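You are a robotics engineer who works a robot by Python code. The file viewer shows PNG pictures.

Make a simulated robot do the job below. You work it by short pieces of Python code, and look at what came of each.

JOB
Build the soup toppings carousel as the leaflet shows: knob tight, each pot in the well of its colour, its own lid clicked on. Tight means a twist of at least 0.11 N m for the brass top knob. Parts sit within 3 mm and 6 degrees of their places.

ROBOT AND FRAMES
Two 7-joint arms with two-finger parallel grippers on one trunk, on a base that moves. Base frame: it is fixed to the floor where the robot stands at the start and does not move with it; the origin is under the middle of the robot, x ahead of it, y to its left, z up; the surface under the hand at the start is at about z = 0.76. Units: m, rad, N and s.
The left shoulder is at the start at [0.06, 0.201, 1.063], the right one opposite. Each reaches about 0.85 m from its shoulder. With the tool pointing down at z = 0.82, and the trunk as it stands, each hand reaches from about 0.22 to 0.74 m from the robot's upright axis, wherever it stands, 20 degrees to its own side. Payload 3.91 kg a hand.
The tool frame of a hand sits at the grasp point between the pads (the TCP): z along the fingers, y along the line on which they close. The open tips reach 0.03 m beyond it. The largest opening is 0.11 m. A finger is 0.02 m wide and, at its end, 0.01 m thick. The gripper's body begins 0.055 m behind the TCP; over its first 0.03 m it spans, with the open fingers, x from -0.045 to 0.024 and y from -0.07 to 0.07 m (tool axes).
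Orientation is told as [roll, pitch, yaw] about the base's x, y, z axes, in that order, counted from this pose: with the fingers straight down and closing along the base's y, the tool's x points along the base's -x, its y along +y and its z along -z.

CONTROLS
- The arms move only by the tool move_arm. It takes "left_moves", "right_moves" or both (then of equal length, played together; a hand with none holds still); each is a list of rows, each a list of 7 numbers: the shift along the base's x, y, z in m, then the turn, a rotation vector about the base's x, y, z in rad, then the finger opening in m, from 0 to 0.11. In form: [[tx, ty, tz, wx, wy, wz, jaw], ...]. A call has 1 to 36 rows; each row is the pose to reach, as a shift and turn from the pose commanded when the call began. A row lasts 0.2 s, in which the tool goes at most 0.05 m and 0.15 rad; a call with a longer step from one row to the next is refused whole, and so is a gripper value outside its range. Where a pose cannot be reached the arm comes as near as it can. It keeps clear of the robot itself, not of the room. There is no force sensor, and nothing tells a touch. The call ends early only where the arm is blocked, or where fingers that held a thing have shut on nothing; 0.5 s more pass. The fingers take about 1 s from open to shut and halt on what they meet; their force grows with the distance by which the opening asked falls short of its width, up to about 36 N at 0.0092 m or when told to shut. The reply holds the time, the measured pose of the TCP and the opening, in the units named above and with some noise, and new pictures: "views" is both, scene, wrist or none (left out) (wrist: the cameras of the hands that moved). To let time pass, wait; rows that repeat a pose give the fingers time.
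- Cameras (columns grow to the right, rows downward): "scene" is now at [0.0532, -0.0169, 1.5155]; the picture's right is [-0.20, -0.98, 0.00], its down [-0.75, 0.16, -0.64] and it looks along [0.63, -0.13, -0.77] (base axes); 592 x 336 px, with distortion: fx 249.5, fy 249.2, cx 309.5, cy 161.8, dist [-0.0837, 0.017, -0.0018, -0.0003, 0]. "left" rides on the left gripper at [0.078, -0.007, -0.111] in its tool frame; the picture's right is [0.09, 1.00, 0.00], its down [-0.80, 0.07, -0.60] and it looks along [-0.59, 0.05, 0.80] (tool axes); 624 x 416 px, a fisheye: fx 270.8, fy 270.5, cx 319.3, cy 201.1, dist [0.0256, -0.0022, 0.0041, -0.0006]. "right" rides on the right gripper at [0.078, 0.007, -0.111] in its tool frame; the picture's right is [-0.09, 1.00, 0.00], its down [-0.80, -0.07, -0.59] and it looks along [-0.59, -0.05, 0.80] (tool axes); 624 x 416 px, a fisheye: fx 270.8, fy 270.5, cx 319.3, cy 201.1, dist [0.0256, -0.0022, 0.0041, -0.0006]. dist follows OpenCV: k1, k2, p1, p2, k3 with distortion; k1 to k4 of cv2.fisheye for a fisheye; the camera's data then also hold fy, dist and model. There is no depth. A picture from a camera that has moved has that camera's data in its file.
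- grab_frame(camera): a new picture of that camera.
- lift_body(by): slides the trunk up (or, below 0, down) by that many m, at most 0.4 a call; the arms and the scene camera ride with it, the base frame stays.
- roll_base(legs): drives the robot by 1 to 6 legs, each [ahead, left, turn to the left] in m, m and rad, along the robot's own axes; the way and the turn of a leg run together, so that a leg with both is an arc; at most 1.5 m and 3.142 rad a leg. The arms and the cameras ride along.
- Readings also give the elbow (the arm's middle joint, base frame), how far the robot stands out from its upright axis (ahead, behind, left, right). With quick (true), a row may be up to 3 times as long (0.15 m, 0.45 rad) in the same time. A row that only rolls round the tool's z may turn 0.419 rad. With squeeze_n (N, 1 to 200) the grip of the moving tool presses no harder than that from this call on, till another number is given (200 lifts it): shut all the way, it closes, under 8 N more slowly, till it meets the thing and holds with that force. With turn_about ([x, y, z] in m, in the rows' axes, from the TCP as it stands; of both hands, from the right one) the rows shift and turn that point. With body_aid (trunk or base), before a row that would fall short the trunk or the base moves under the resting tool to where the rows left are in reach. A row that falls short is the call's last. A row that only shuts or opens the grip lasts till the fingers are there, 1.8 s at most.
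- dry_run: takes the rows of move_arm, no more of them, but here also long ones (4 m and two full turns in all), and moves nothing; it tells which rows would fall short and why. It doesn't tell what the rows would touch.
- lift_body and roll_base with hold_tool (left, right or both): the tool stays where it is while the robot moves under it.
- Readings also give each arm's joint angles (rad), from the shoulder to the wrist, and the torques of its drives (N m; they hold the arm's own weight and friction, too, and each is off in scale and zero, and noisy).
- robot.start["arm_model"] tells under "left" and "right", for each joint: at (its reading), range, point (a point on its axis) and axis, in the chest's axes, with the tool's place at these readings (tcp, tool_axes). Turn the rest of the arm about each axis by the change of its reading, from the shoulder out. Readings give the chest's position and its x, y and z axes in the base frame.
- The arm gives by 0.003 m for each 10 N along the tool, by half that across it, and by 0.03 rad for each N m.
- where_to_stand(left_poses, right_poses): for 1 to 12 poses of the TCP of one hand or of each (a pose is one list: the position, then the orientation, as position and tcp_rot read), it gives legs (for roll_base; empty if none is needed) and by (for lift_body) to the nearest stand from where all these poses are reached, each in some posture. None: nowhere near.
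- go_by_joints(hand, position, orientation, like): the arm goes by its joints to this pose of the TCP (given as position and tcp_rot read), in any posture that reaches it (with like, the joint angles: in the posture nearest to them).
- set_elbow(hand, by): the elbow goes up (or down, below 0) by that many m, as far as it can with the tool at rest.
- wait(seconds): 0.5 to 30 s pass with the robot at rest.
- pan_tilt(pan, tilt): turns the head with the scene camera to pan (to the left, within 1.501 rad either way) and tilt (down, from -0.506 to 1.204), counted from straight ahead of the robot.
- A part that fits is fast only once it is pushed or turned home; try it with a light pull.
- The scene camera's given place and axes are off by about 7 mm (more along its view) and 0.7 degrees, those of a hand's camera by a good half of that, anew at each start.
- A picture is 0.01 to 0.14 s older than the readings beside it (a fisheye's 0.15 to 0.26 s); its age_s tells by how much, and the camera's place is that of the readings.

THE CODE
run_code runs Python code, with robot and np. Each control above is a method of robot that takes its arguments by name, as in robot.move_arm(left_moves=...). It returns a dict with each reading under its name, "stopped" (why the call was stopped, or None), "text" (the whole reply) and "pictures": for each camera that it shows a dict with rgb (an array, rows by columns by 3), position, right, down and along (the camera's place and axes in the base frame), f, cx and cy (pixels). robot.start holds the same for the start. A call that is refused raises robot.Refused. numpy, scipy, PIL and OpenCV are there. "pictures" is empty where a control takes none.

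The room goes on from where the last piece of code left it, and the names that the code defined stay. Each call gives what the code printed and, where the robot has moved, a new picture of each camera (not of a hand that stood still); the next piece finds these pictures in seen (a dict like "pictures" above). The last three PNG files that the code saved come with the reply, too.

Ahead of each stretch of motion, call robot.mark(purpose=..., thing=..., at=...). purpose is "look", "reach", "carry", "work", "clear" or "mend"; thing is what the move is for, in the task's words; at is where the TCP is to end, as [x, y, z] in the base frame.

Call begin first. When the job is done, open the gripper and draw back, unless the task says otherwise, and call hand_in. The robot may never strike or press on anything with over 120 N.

Request:
begin()

```text
The code runs in /workdir/runs/start0.
t: 0.0
left_position: [0.507, 0.1722, 1.0741]
left_tcp_rot: [-0.003, 0.001, 0.001]
left_width: 0.11
left_joint angles: [-0.251, 0.501, -0.037, 1.41, -0.335, 1.325, 0.316]
left_joint torques: [-4.4, -11.23, 2.04, -5.51, 0.11, 0.08, 0.03]
left_elbow: [0.2159, 0.2613, 1.3565]
right_position: [0.3944, -0.2083, 1.0512]
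right_tcp_rot: [0.002, 0.001, 0.0]
right_width: 0.1098
right_joint angles: [-0.108, 0.187, 0.082, 1.878, -0.391, 1.173, 0.36]
right_joint torques: [-3.07, -8.04, 1.44, -4.99, -0.01, -0.04, -0.04]
right_elbow: [0.1259, -0.3074, 1.38]
trunk travel left (down, up): [-0.507, 0.083]
robot x, y, heading: [0.003, -0.0029, -0.003]
stands out: [0.554, 0.287, 0.333, 0.378]
chest position: [0.0026, -0.0008, 1.0633]
chest axes: [[1.0, 0.0, -0.0018], [0.0, 1.0, 0.0001], [0.0018, -0.0001, 1.0]]
head pan, tilt: [-0.204, 0.873]
at 0 s; pictures: scene, right, left
```

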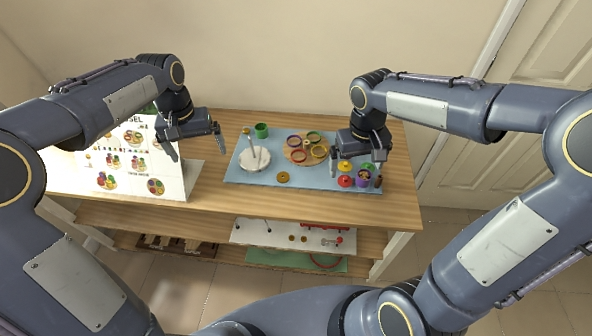

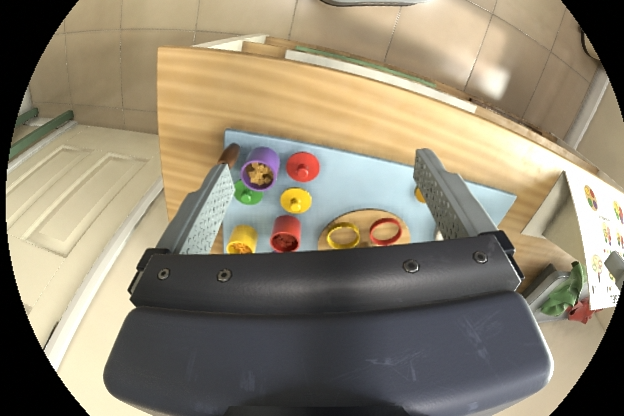

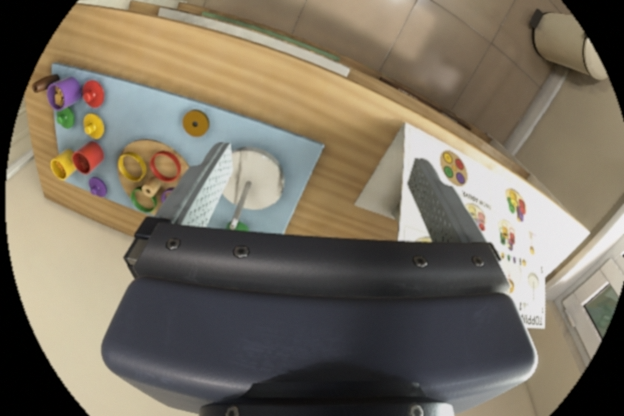

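```python
from PIL import Image
import cv2
print(robot.start.keys())
for k,v in robot.start['pictures'].items():
    print(k,{a:b for a,b in v.items() if a!='rgb'})
print(robot.start['arm_model'])
def crop(p,box,s,name,rot=0):
    im=Image.fromarray(np.asarray(p['rgb'] if isinstance(p,dict) else p).astype(np.uint8)).crop(box)
    im=im.resize((int(im.width*s),int(im.height*s)),Image.BICUBIC)
    if rot: im=im.rotate(rot,expand=True)
    im.save(name)
P=robot.start['pictures']
crop(P['scene'],(40,90,220,220),6,'a.png')
crop(P['scene'],(210,105,410,205),6,'b.png')
crop(P['left'],(380,110,600,340),5,'c.png',180)
```

```text
dict_keys(['stopped', 'text', 't', 'left_position', 'left_tcp_rot', 'left_width', 'left_joint angles', 'left_joint torques', 'left_elbow', 'right_position', 'right_tcp_rot', 'right_width', 'right_joint angles', 'right_joint torques', 'right_elbow', 'trunk travel left (down, up)', 'robot x, y, heading', 'stands out', 'chest position', 'chest axes', 'head pan, tilt', 'pictures', 'arm_model'])
scene {'position': array([ 0.0532, -0.0169,  1.5155]), 'right': array([-2.024e-01, -9.793e-01,  2.000e-04]), 'down': array([-0.7516,  0.1552, -0.6411]), 'along': array([ 0.6278, -0.1299, -0.7675]), 'f': 249.5, 'cx': 309.5, 'cy': 161.8, 'fy': 249.2, 'dist': array([-0.0837,  0.017 , -0.0018, -0.0003,  0.    ]), 'model': 'radial', 'age_s': 0.035}
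right {'position': array([ 0.3161, -0.2019,  1.1631]), 'right': array([ 0.0885,  0.996 , -0.0013]), 'down': array([ 0.8017, -0.0704,  0.5936]), 'along': array([ 0.5912, -0.0536, -0.8048]), 'f': 270.8, 'cx': 319.3, 'cy': 201.1, 'fy': 270.5, 'dist': array([ 0.0256, -0.0022,  0.0041, -0.0006]), 'model': 'fisheye', 'age_s': 0.21}
left {'position': array([0.4283, 0.1633, 1.186 ]), 'right': array([-0.0878,  0.9961, -0.002 ]), 'down': array([0.8018, 0.0719, 0.5933]), 'along': array([ 0.5912,  0.0505, -0.805 ]), 'f': 270.8, 'cx': 319.3, 'cy': 201.1, 'fy': 270.5, 'dist': array([ 0.0256, -0.0022,  0.0041, -0.0006]), 'model': 'fisheye', 'age_s': 0.203}
{'left': {'at': [-0.25098, 0.50004, -0.0363, 1.4097, -0.33458, 1.32383, 0.31608], 'range': [[-2.25147, 2.25147], [-1.46608, 2.05949], [-2.56563, 2.56563], [0.03491, 2.6529], [-2.86234, 2.86234], [-2.00713, 2.00713], [-3.00197, 3.00197]], 'point': [[0.0584, 0.1464, -0.1509], [0.0581, 0.2016, 0.0003], [0.1051, 0.2207, 0.0881], [0.2146, 0.2655, 0.293], [0.3067, 0.2354, 0.2688], [0.5024, 0.1715, 0.2175], [0.5026, 0.1715, 0.1475]], 'axis': [[-0.0017, 0.343, 0.9393], [0.249, 0.9099, -0.3319], [-0.463, -0.1891, -0.866], [0.218, 0.9227, -0.3181], [-0.9223, 0.3014, 0.242], [0.3108, 0.9505, 0.0006], [-0.0026, 0.0002, 1.0]], 'slides': [False, False, False, False, False, False, False], 'tcp': [0.5029, 0.1714, 0.0125], 'tool_axes': [[-1.0, 0.0, -0.0026], [0.0, 1.0, -0.0002], [0.0026, -0.0002, -1.0]]}, 'right': {'at': [-0.10751, 0.18727, 0.08238, 1.87815, -0.3906, 1.17356, 0.35884], 'range': [[-2.25147, 2.25147], [-1.46608, 2.05949], [-2.56563, 2.56563], [0.03491, 2.6529], [-2.86234, 2.86234], [-2.00713, 2.00713], [-3.00197, 3.00197]], 'point': [[0.0584, -0.1461, -0.1508], [0.0581, -0.2012, 0.0004], [0.0767, -0.2335, 0.0947], [0.1201, -0.3087, 0.3148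], [0.2064, -0.2764, 0.2763], [0.3898, -0.2076, 0.1947], [0.3899, -0.2076, 0.1247]], 'axis': [[0.0017, 0.3428, -0.9394], [-0.1078, 0.934, 0.3406], [0.1834, -0.318, 0.9302], [-0.1878, 0.9175, 0.3507], [0.8642, 0.324, -0.3848], [-0.3514, 0.9362, -0.0008], [0.0024, 0.0001, -1.0]], 'slides': [False, False, False, False, False, False, False], 'tcp': [0.3903, -0.2076, -0.0103], 'tool_axes': [[-1.0, -0.0001, -0.0024], [-0.0001, 1.0, 0.0001], [0.0024, 0.0001, -1.0]]}}
at 0 s; pictures: a.png, b.png, c.png
```

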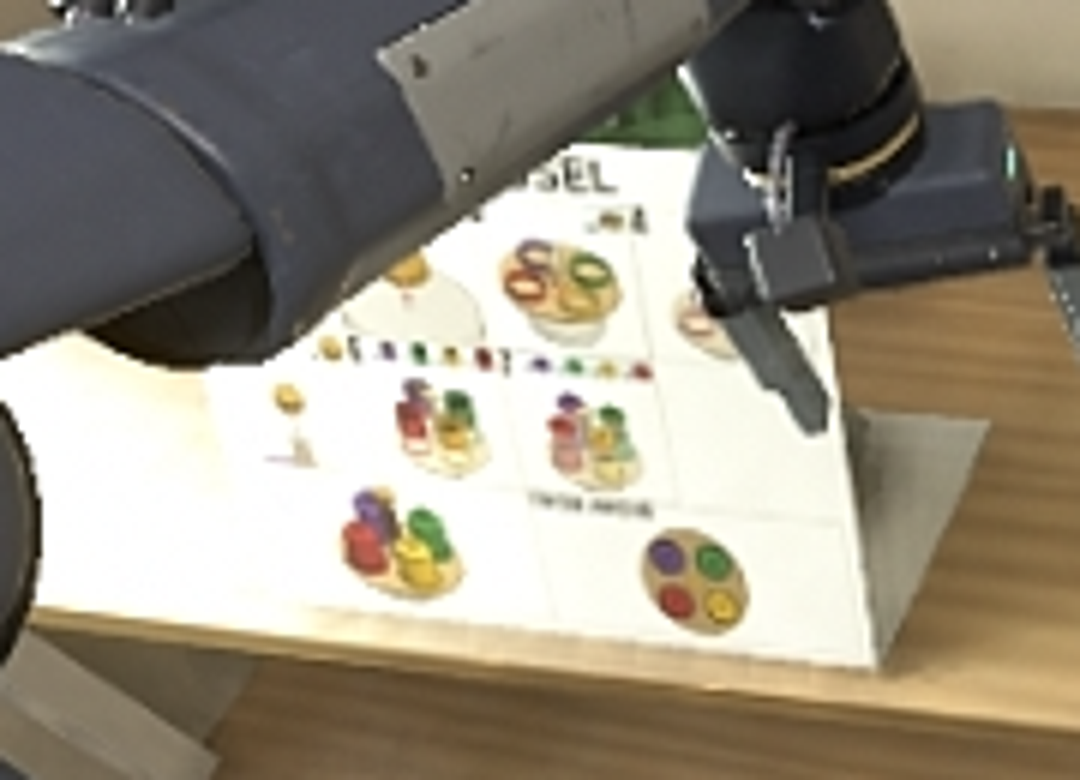

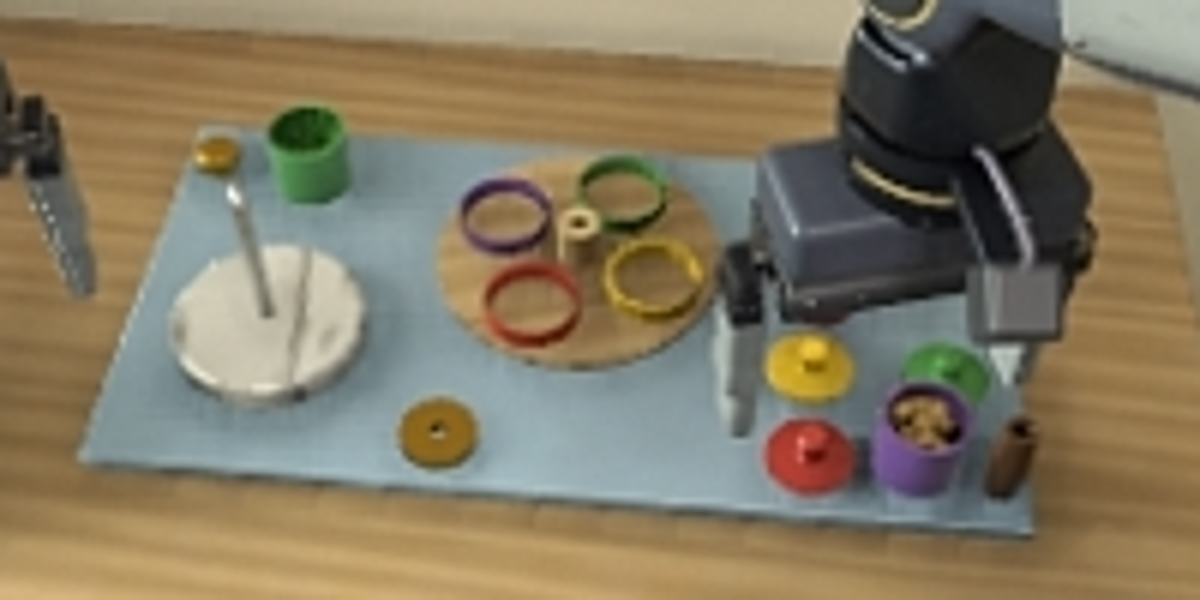

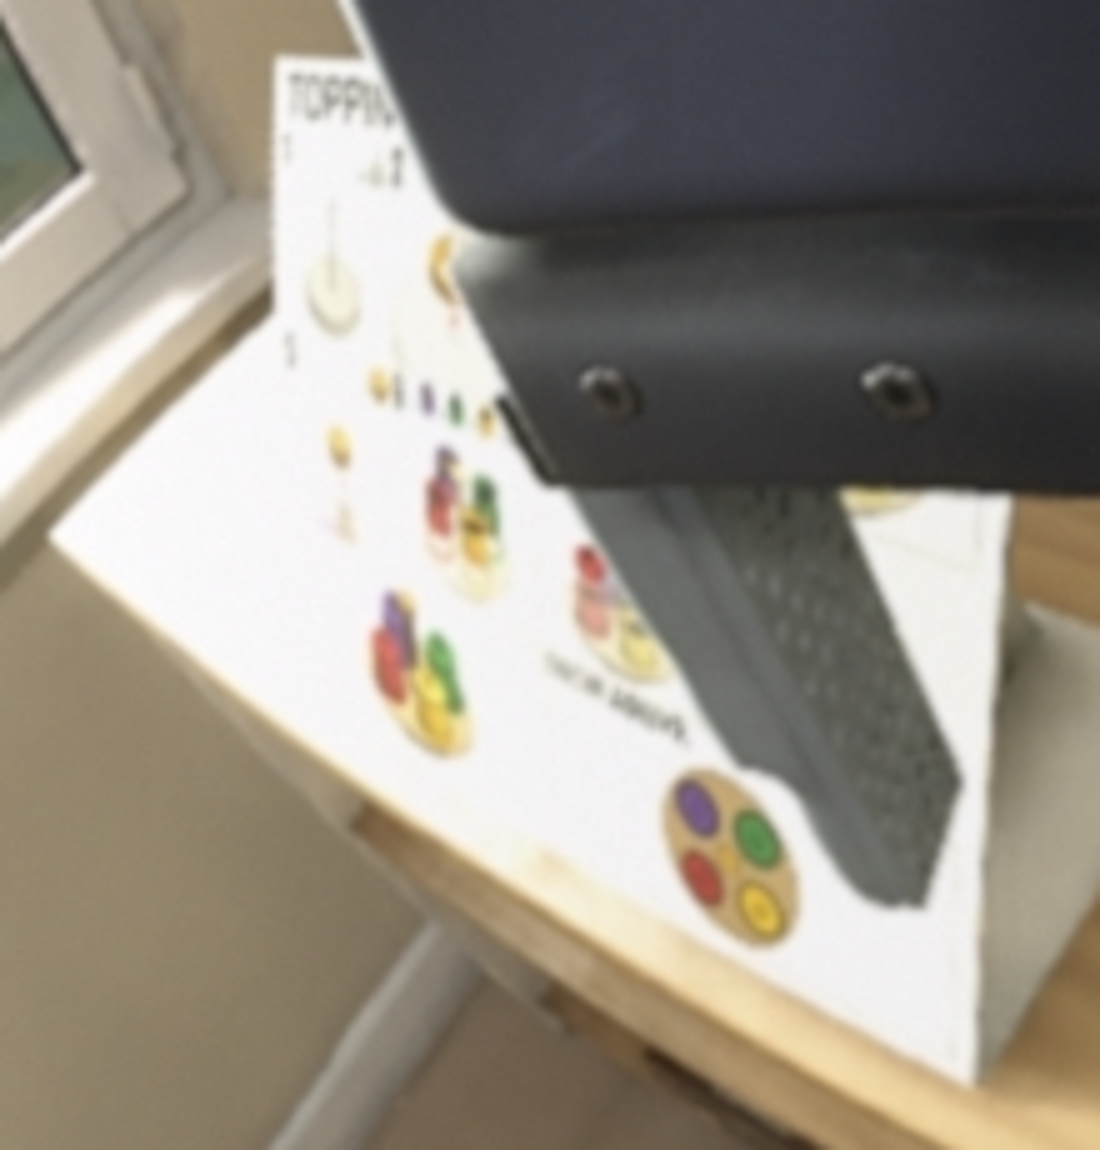

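```python
from scipy.spatial.transform import Rotation as Rot
from scipy.optimize import least_squares
np.set_printoptions(precision=4,suppress=True,linewidth=150)
def Kmat(p): return np.array([[p['f'],0,p['cx']],[0,p['fy'],p['cy']],[0,0,1.]])
def Rcam(p):
    M=np.array([p['right'],p['down'],p['along']]).T
    u,s,vt=np.linalg.svd(M); return u@vt
def rays(p,uv):
    uv=np.array(uv,float).reshape(-1,1,2)
    if p['model']=='fisheye':
        xd=(uv[:,0,0]-p['cx'])/p['f']; yd=(uv[:,0,1]-p['cy'])/p['fy']
        td=np.hypot(xd,yd); th=td.copy(); k=p['dist']
        for _ in range(20):
            th=td/(1+k[0]*th**2+k[1]*th**4+k[2]*th**6+k[3]*th**8)
        s=np.sin(th)/np.maximum(td,1e-9)
        d=np.c_[xd*s,yd*s,np.cos(th)]
    else:
        n=cv2.undistortPoints(uv,Kmat(p),np.array(p['dist']))[:,0]
        d=np.c_[n,np.ones(len(n))]
    d=d@Rcam(p).T
    return d/np.linalg.norm(d,axis=1)[:,None]
def onz(p,uv,z):
    d=rays(p,uv); o=np.array(p['position'])
    r=o+d*((z-o[2])/d[:,2])[:,None]
    return r[0] if len(r)==1 else r
def proj(p,X):
    X=np.array(X,float).reshape(-1,3)
    c=(X-p['position'])@Rcam(p)
    if p['model']=='fisheye':
        r=np.hypot(c[:,0],c[:,1]); th=np.arctan2(r,c[:,2]); k=p['dist']
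        td=th*(1+k[0]*th**2+k[1]*th**4+k[2]*th**6+k[3]*th**8)
        s=td/np.maximum(r,1e-12)
        uv=np.c_[c[:,0]*s*p['f']+p['cx'],c[:,1]*s*p['fy']+p['cy']]
    else:
        uv=cv2.projectPoints(c,np.zeros(3),np.zeros(3),Kmat(p),np.array(p['dist']))[0][:,0]
    return uv[0] if len(uv)==1 else uv
def tri(obs):
    A=np.zeros((3,3));b=np.zeros(3)
    for p,uv in obs:
        d=rays(p,uv)[0];M=np.eye(3)-np.outer(d,d);A+=M;b+=M@p['position']
    X=np.linalg.solve(A,b)
    return X,[np.round(proj(p,X)-np.array(uv),1) for p,uv in obs]
S=P['scene'];L=P['left'];R_=P['right']
def b2(x,y): return (210+x/6-.5,105+y/6-.5)
for n,uv in dict(washer=b2(438,432),rodfoot=b2(268,315),knob=b2(217,155),green=b2(312,180),tray=b2(580,262),ylid=b2(810,368),rlid=b2(810,457),glid=b2(947,378),purple=b2(915,465),sleeve=b2(1002,488),m1=b2(80,462),m2=b2(1034,535),m3=b2(200,125)).items():
    print(n,onz(S,uv,.76))
print(tri([(S,b2(438,432)),(L,(195.5,122.5))]))
print(tri([(S,b2(80,462)),(L,(325,145)),(R_,(517,196))]))
print(tri([(S,b2(1034,535)),(L,(54,64)),(R_,(225,129))]))
print('leaflet',onz(S,(186,201),.76),onz(S,(76,193),.76),onz(S,(204,160),.76))
print('table',onz(S,(424,231),.76),onz(S,(402,120),.76),onz(S,(180,206),.76))
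crop(R_,(200,110,440,270),5,'a.png',180)
crop(L,(20,50,340,250),4,'b.png',180)
```

```text
washer [ 0.621  -0.0306  0.76  ]
rodfoot [0.7408 0.0683 0.76  ]
knob [0.9068 0.0959 0.76  ]
green [0.8654 0.0287 0.76  ]
tray [ 0.746  -0.1462  0.76  ]
ylid [ 0.6235 -0.2743  0.76  ]
rlid [ 0.5552 -0.2537  0.76  ]
glid [ 0.5973 -0.3592  0.76  ]
purple [ 0.5359 -0.3158  0.76  ]
sleeve [ 0.5083 -0.3626  0.76  ]
m1 [0.6424 0.1919 0.76  ]
m2 [ 0.4721 -0.3691  0.76  ]
m3 [0.9431 0.1074 0.76  ]
(array([ 0.5812, -0.0256,  0.8023]), [array([-0.9,  2. ]), array([-2.9,  3.8])])
(array([0.6195, 0.1858, 0.7799]), [array([0.1, 1.6]), array([-1.8,  3.9]), array([ 1.2, -0.4])])
(array([ 0.4522, -0.359 ,  0.7759]), [array([0.5, 2.8]), array([-2.4,  2.9]), array([2.5, 2.2])])
leaflet [0.5813 0.3222 0.76  ] [0.6969 0.7555 0.76  ] [0.7659 0.2694 0.76  ]
table [ 0.306  -0.4515  0.76  ] [ 0.8324 -0.6183  0.76  ] [0.5642 0.3416 0.76  ]
at 0 s; pictures: a.png, b.png
```

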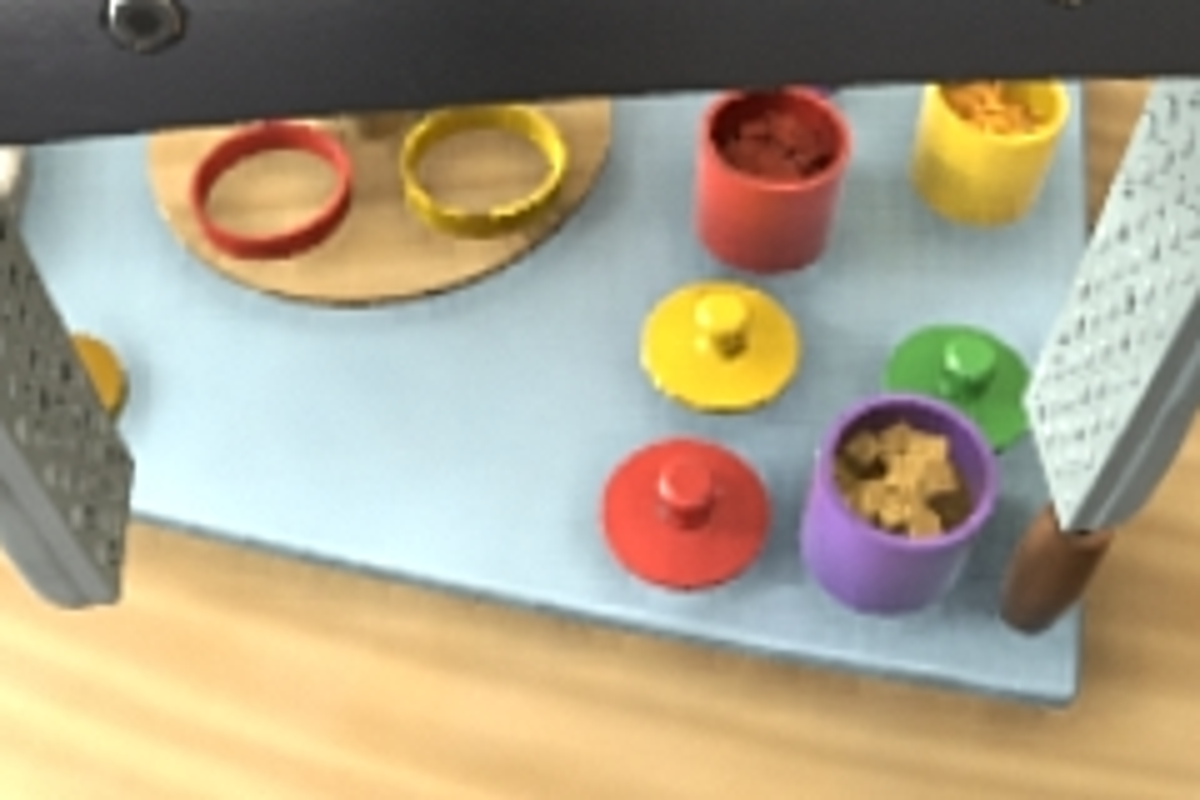

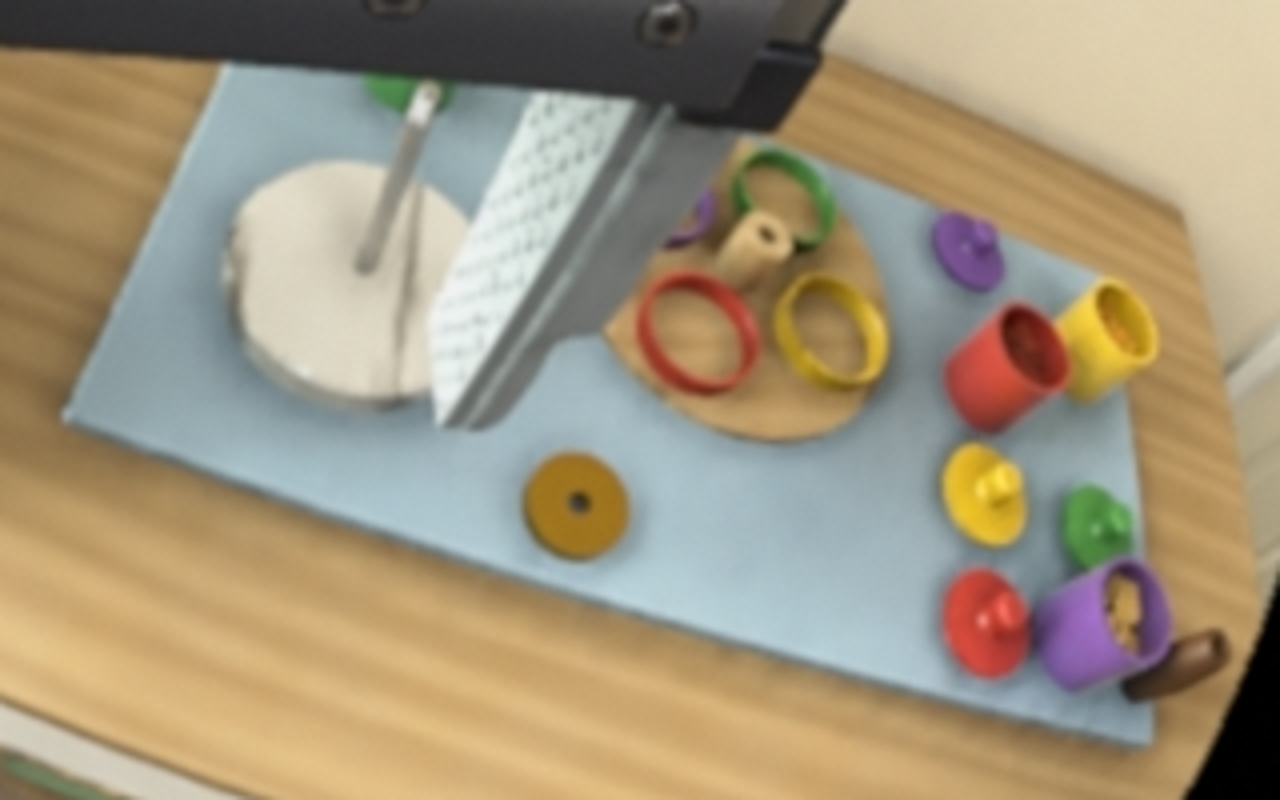

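```python
def avg(cam,n=6):
    ps=[robot.grab_frame(camera=cam)['pictures'][cam] for _ in range(n)]
    p=dict(ps[0]); p['rgb']=np.mean([q['rgb'].astype(float) for q in ps],0)
    for k in ('position','right','down','along'): p[k]=np.mean([q[k] for q in ps],0)
    p['sd']=np.std([q['position'] for q in ps],0)
    return p
S0=avg('scene');L0=avg('left');R0=avg('right')
g=robot.grab_frame(camera='scene');print(g['text'], g.keys())
print(S0['sd'],L0['sd'],S0['position'],L0['position'],R0['position'])
for z in (0.1,0.25,0.4): print(z,onz(R0,(375,5),z))
for z in (.76,.775):
  e=onz(R0,[(158,47),(240,52),(400,89),(540,148)],z);print(e, np.degrees(np.arctan2(e[-1,0]-e[0,0],e[-1,1]-e[0,1])))
print(onz(R0,(270,37),0))
print(tri([(S0,(186,201)),(L0,(405,123))]))
crop(S0,(60,100,200,210),8,'a.png')
crop(R0,(150,0,624,200),2.5,'b.png')
crop(S0,(0,0,592,336),2,'c.png')
```

```text
taken dict_keys(['stopped', 'text', 'taken', 'pictures'])
[0. 0. 0.] [0. 0. 0.] [ 0.0532 -0.0169  1.5155] [0.4283 0.1633 1.186 ] [ 0.3161 -0.2019  1.1631]
0.1 [0.24   0.0047 0.1   ]
0.25 [ 0.2507 -0.0244  0.25  ]
0.4 [ 0.2615 -0.0536  0.4   ]
[[ 0.2969 -0.4497  0.76  ]
 [ 0.336  -0.3189  0.76  ]
 [ 0.4131 -0.0887  0.76  ]
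 [ 0.519   0.2239  0.76  ]] 18.245092975185564
[[ 0.2976 -0.4405  0.775 ]
 [ 0.3353 -0.3146  0.775 ]
 [ 0.4095 -0.0929  0.775 ]
 [ 0.5114  0.2081  0.775 ]] 18.24509297518556
[ 0.3316 -0.4048  0.    ]
(array([0.5508, 0.3032, 0.8036]), [array([-0.2,  0. ]), array([-0.4, -0. ])])
at 0 s; pictures: a.png, b.png, c.png
```

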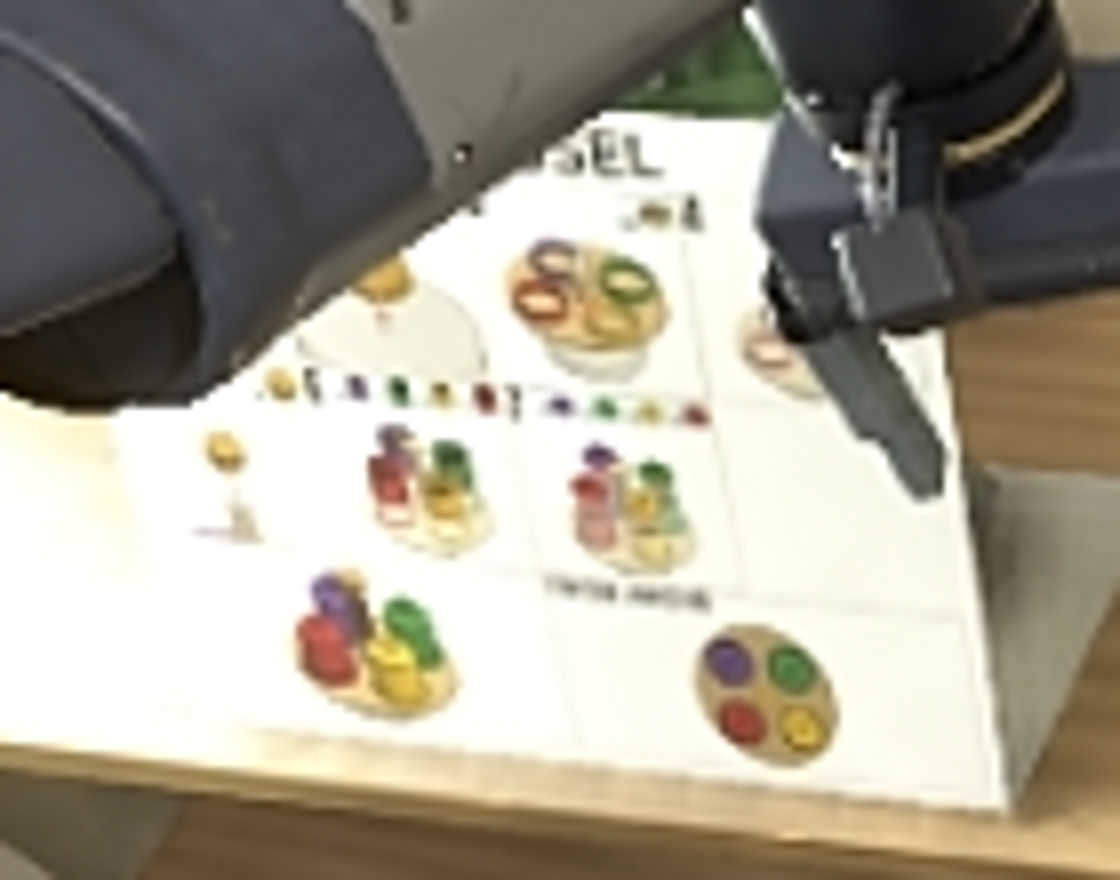

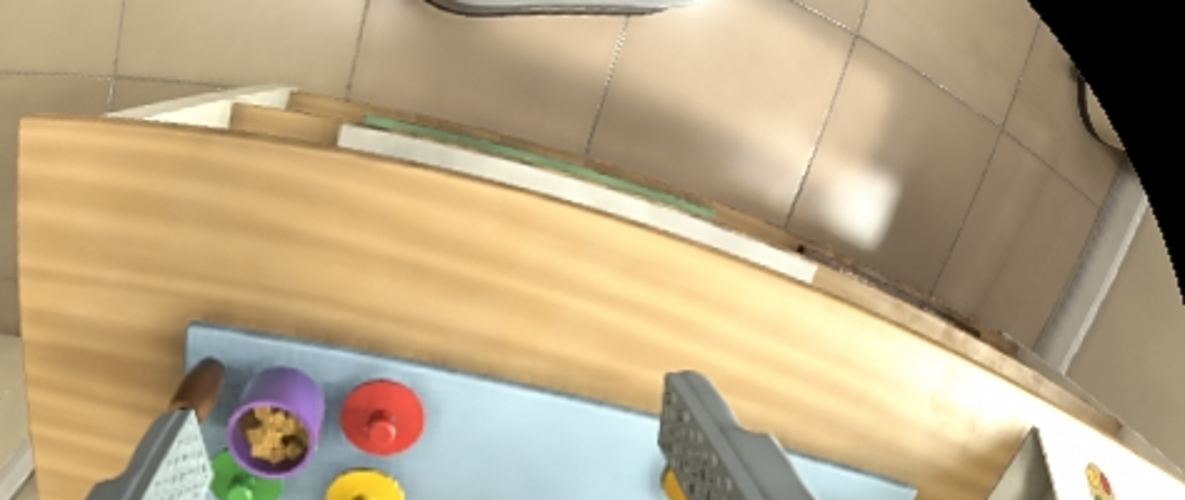

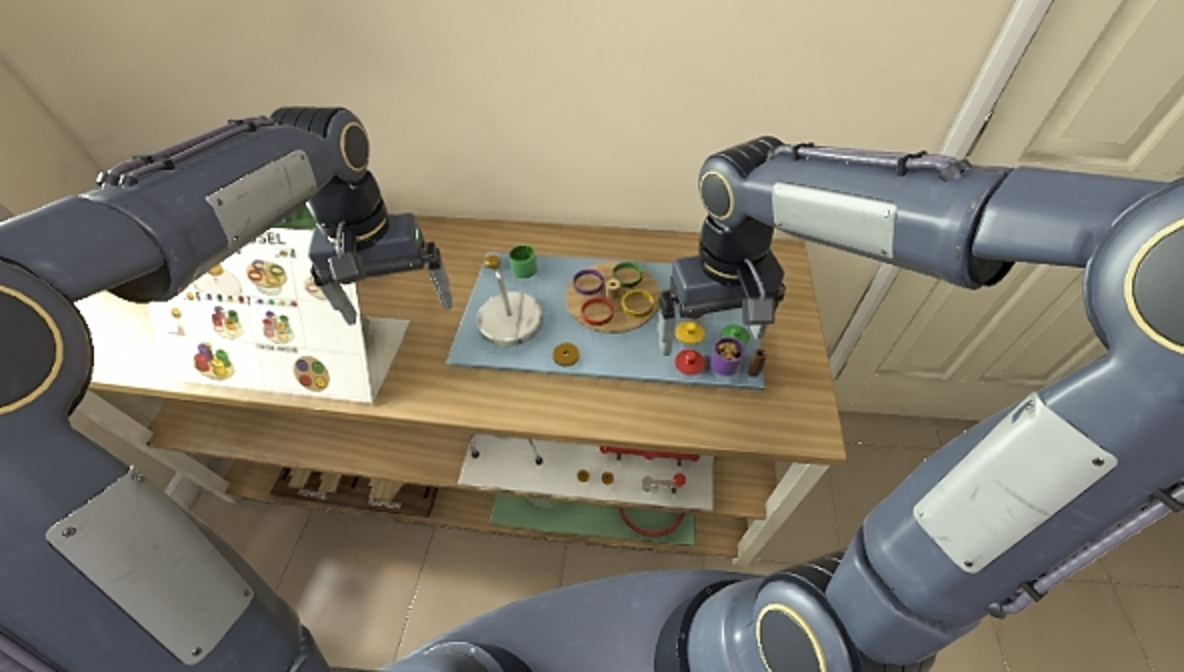

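```python
robot.mark(purpose="reach",thing="carousel parts on the mat",at=[0.49,-0.19,1.05])
r=robot.roll_base(legs=[[0.158,0.16,-0.316]])
print(r['text'])
```

```text
t: 2.0
left_position: [0.7175, 0.1316, 1.0745]
left_tcp_rot: [0.001, 0.003, -0.322]
left_width: 0.11
left_joint angles: [-0.251, 0.501, -0.037, 1.407, -0.335, 1.326, 0.316]
left_joint torques: [-4.52, -11.79, 2.0, -5.43, 0.13, 0.09, 0.06]
left_elbow: [0.4744, 0.3147, 1.3554]
right_position: [0.4905, -0.1923, 1.0514]
right_tcp_rot: [-0.002, 0.004, -0.32]
right_width: 0.1098
right_joint angles: [-0.106, 0.188, 0.082, 1.878, -0.391, 1.175, 0.358]
right_joint torques: [-3.03, -8.52, 1.38, -5.03, 0.02, 0.01, 0.01]
right_elbow: [0.2038, -0.2034, 1.3789]
trunk travel left (down, up): [-0.507, 0.083]
robot x, y, heading: [0.1804, 0.1295, -0.318]
stands out: [0.555, 0.287, 0.333, 0.377]
chest position: [0.1844, 0.1275, 1.0633]
chest axes: [[0.9491, -0.3149, -0.002], [0.3149, 0.9491, 0.0], [0.0019, -0.0006, 1.0]]
head pan, tilt: [-0.204, 0.873]
at 2 s; pictures: scene, right, left
```

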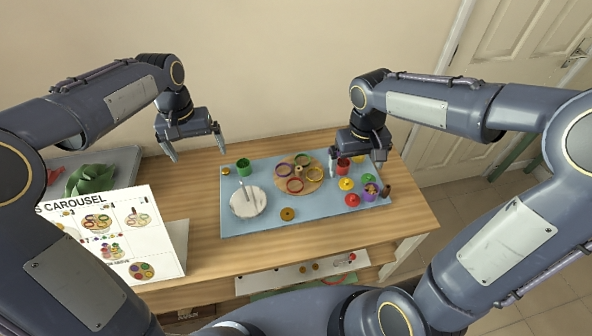

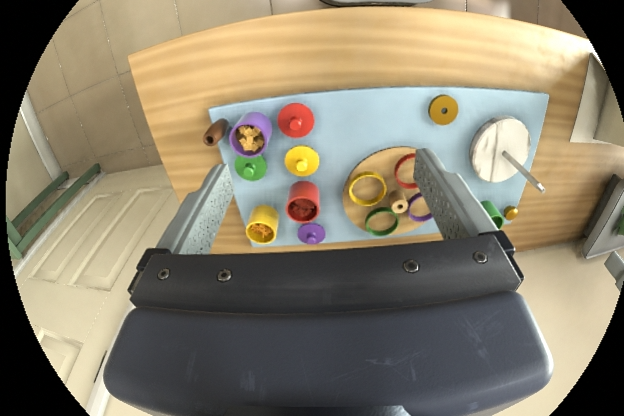

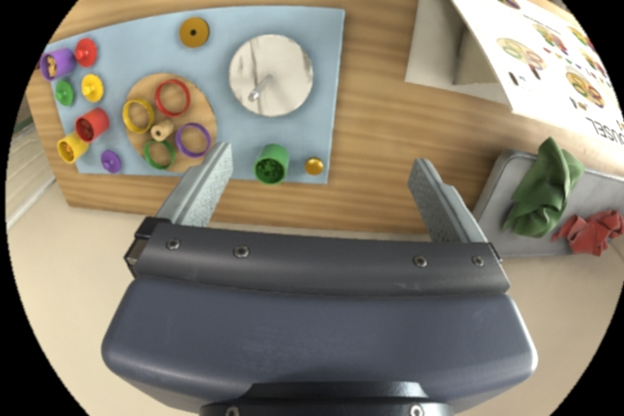

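```python
r1=r
S1=avg('scene');L1=avg('left');R1=avg('right')
for p in (S1,L1,R1): print(p['position'],p['sd'])
crop(S1,(50,175,200,295),8,'a.png')
crop(L1,(470,0,624,150),6,'b.png',180)
crop(S1,(210,135,410,245),6,'c.png')
```

```text
[0.2276 0.096  1.5154] [0. 0. 0.]
[0.6405 0.1488 1.1854] [0. 0. 0.]
[ 0.4178 -0.1625  1.1625] [0. 0. 0.]
at 2 s; pictures: a.png, b.png, c.png
```

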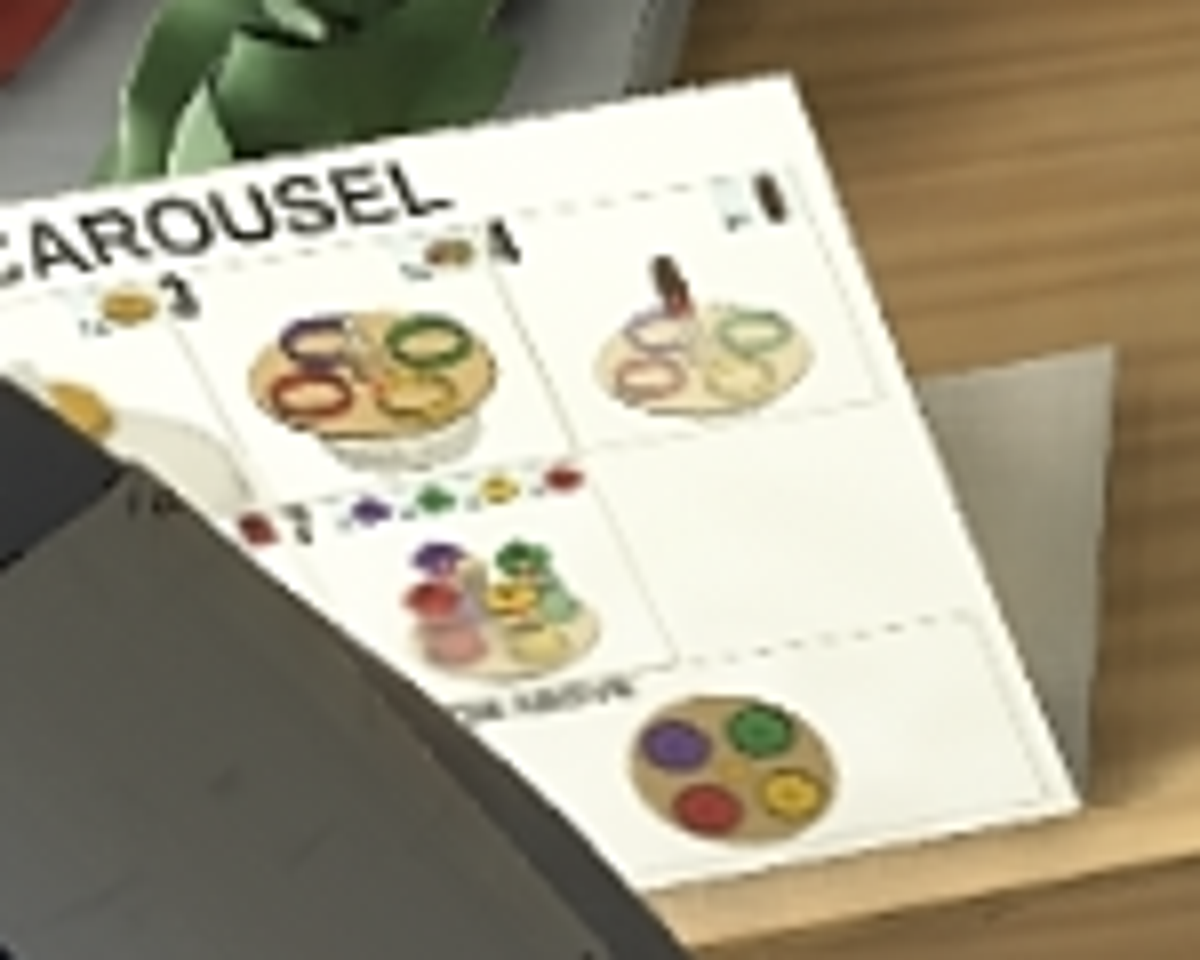

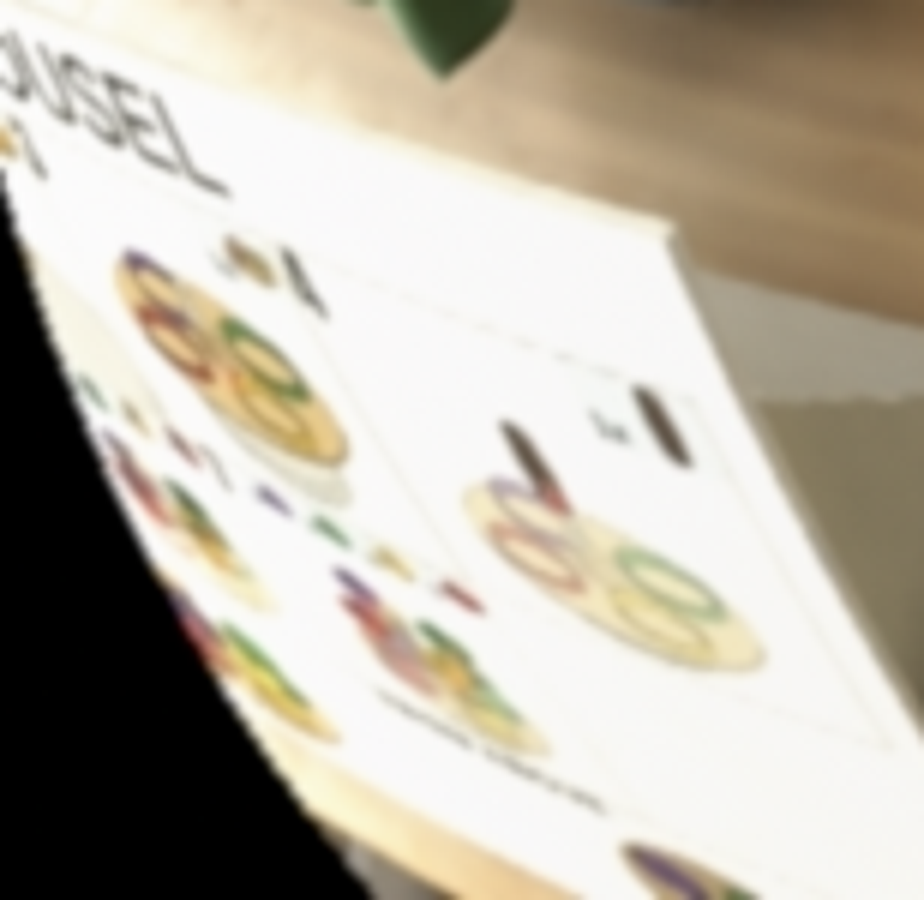

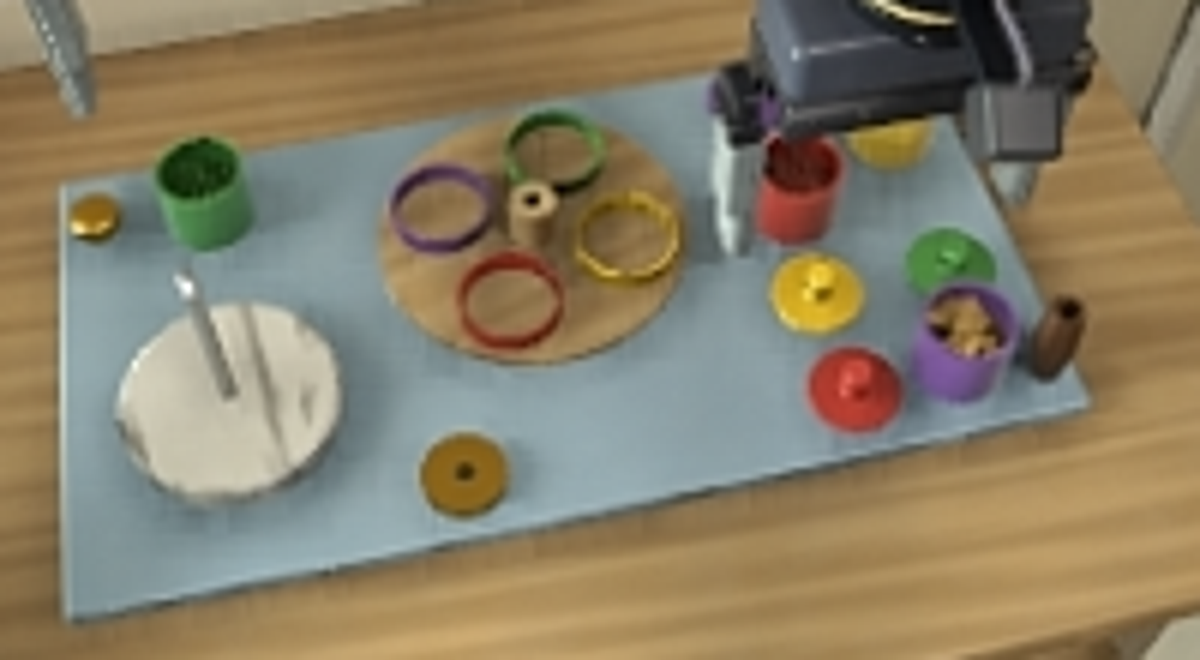

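```python
from PIL import ImageDraw
def view(p,box,s,name,curves=(),pts=(),grid=10,gain=1.0):
    a=np.clip(np.asarray(p['rgb'])*gain,0,255).astype(np.uint8)
    im=Image.fromarray(a).crop(box); im=im.resize((int(im.width*s),int(im.height*s)),Image.BICUBIC)
    d=ImageDraw.Draw(im)
    T=lambda u,v:((u-box[0]+.5)*s,(v-box[1]+.5)*s)
    if grid:
        for u in range(-(-box[0]//grid)*grid,box[2],grid):
            x=T(u,0)[0]; d.line([(x,0),(x,6)],fill=(255,0,255)); d.text((x-8,8),str(u),fill=(255,0,255))
            for v in range(-(-box[1]//grid)*grid,box[3],grid):
                x,y=T(u,v); d.rectangle([x-.5,y-.5,x+.5,y+.5],fill=(255,0,255))
        for v in range(-(-box[1]//grid)*grid,box[3],grid):
            y=T(0,v)[1]; d.line([(0,y),(6,y)],fill=(255,0,255)); d.text((8,y-5),str(v),fill=(255,0,255))
    for c in curves:
        uv=proj(p,c).reshape(-1,2); d.line([T(*q) for q in uv],fill=(0,255,255),width=1)
    for q in pts:
        x,y=T(*q); d.ellipse([x-1.5,y-1.5,x+1.5,y+1.5],fill=(255,0,0))
    im.save(name)
view(R1,(195,90,345,255),7,'a.png')
view(R1,(335,80,560,250),6,'b.png')
view(L1,(110,0,355,200),5.5,'c.png')
```

```text
at 2 s; pictures: a.png, b.png, c.png
```

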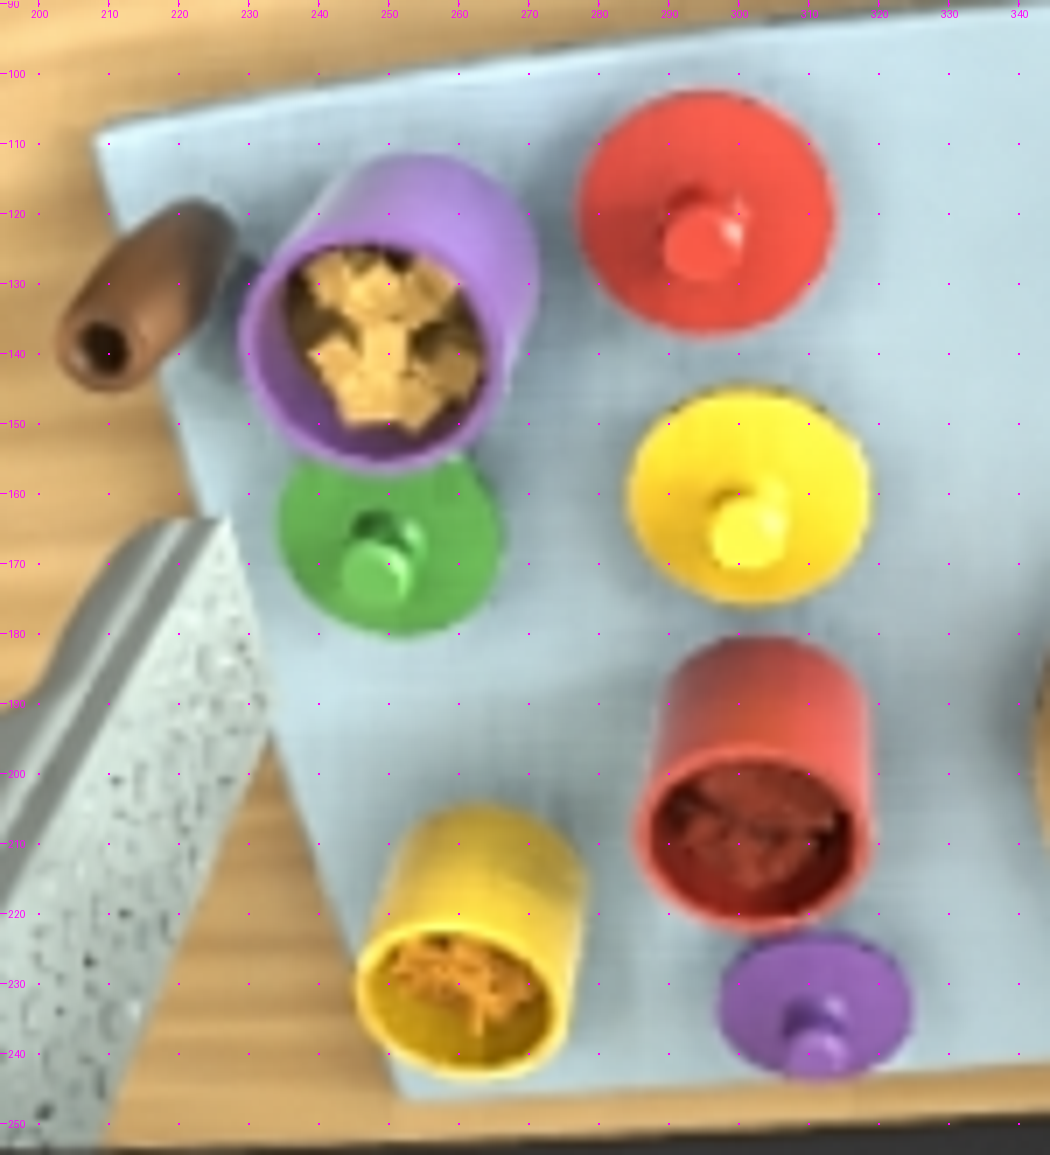

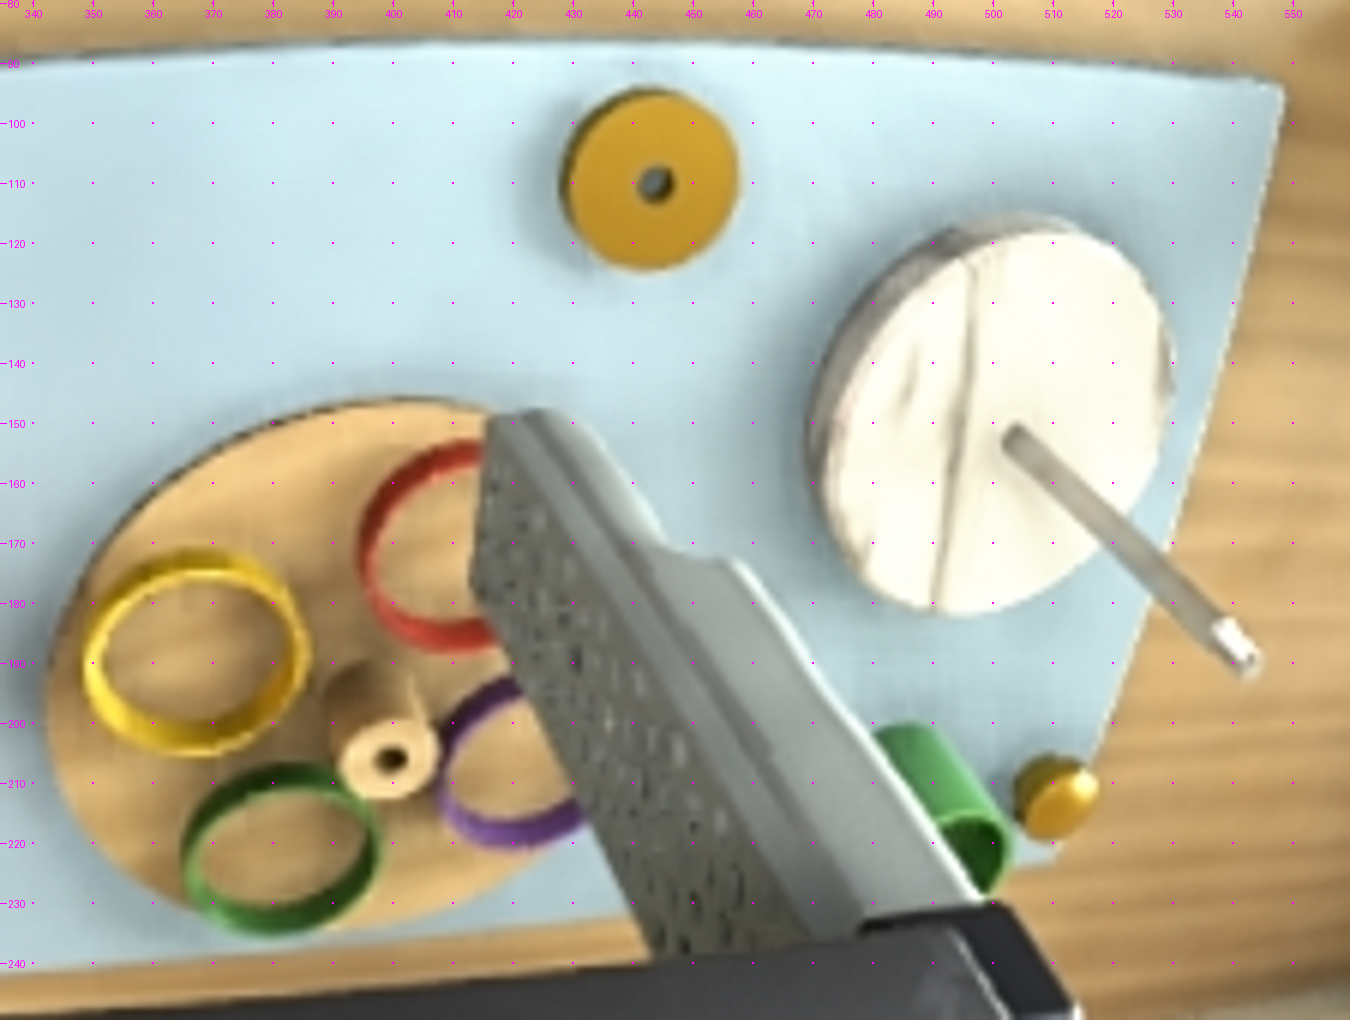

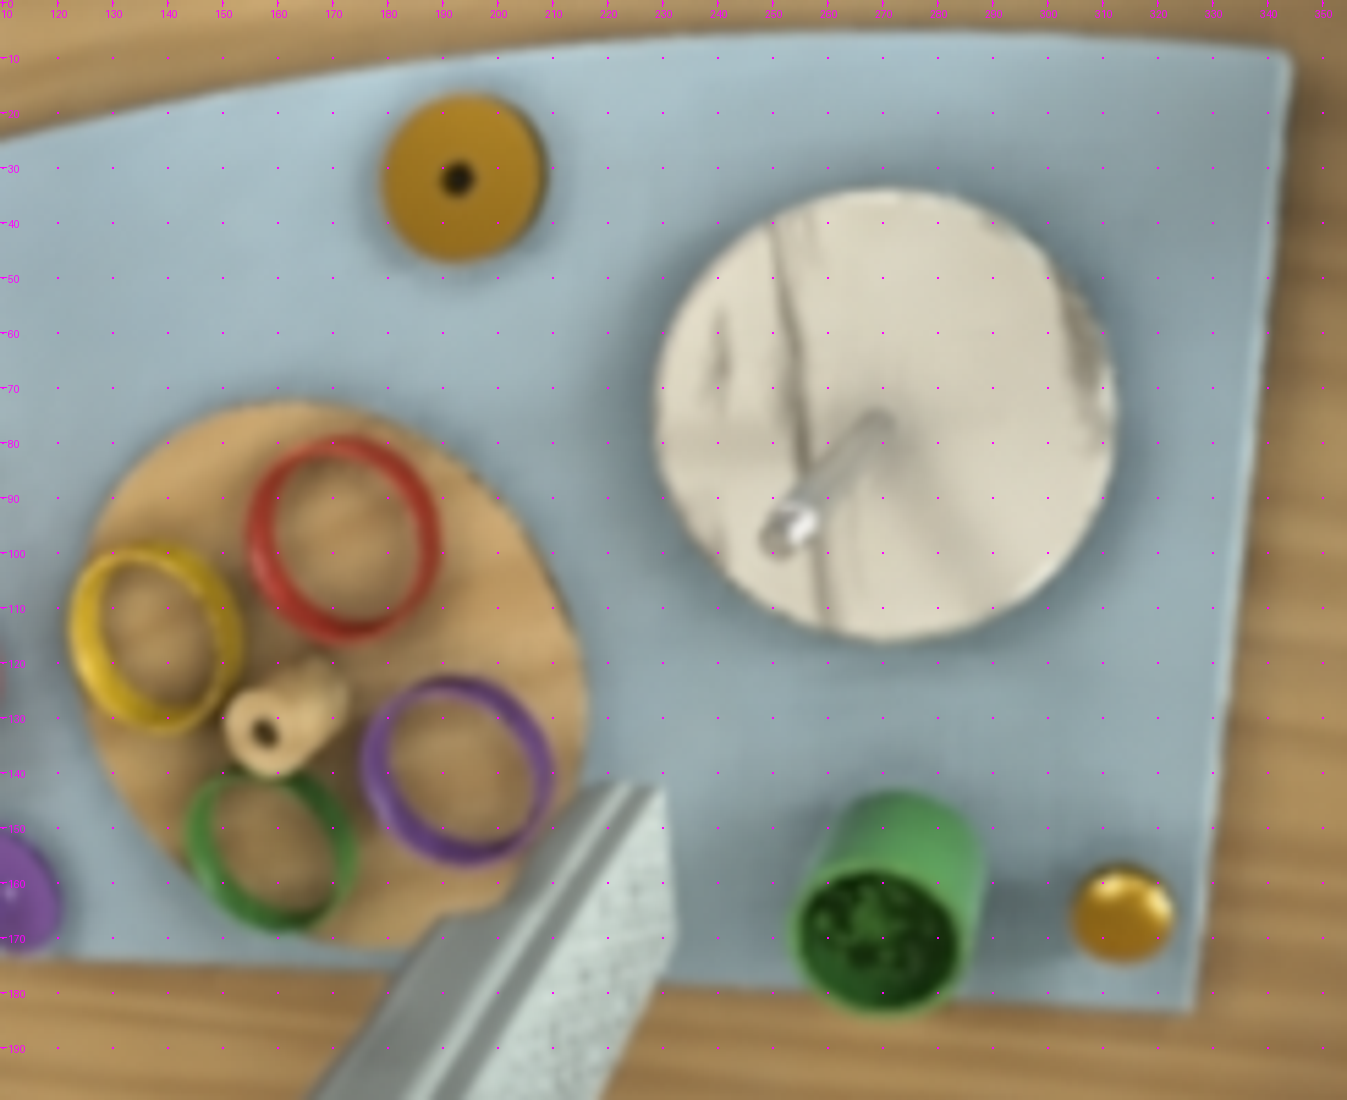

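```python
view(L1,(30,30,140,185),7,'a.png')
view(S1,(210,135,410,245),7,'b.png')
view(L0,(20,50,340,250),4.5,'c.png')
```

```text
at 2 s; pictures: a.png, b.png, c.png
```

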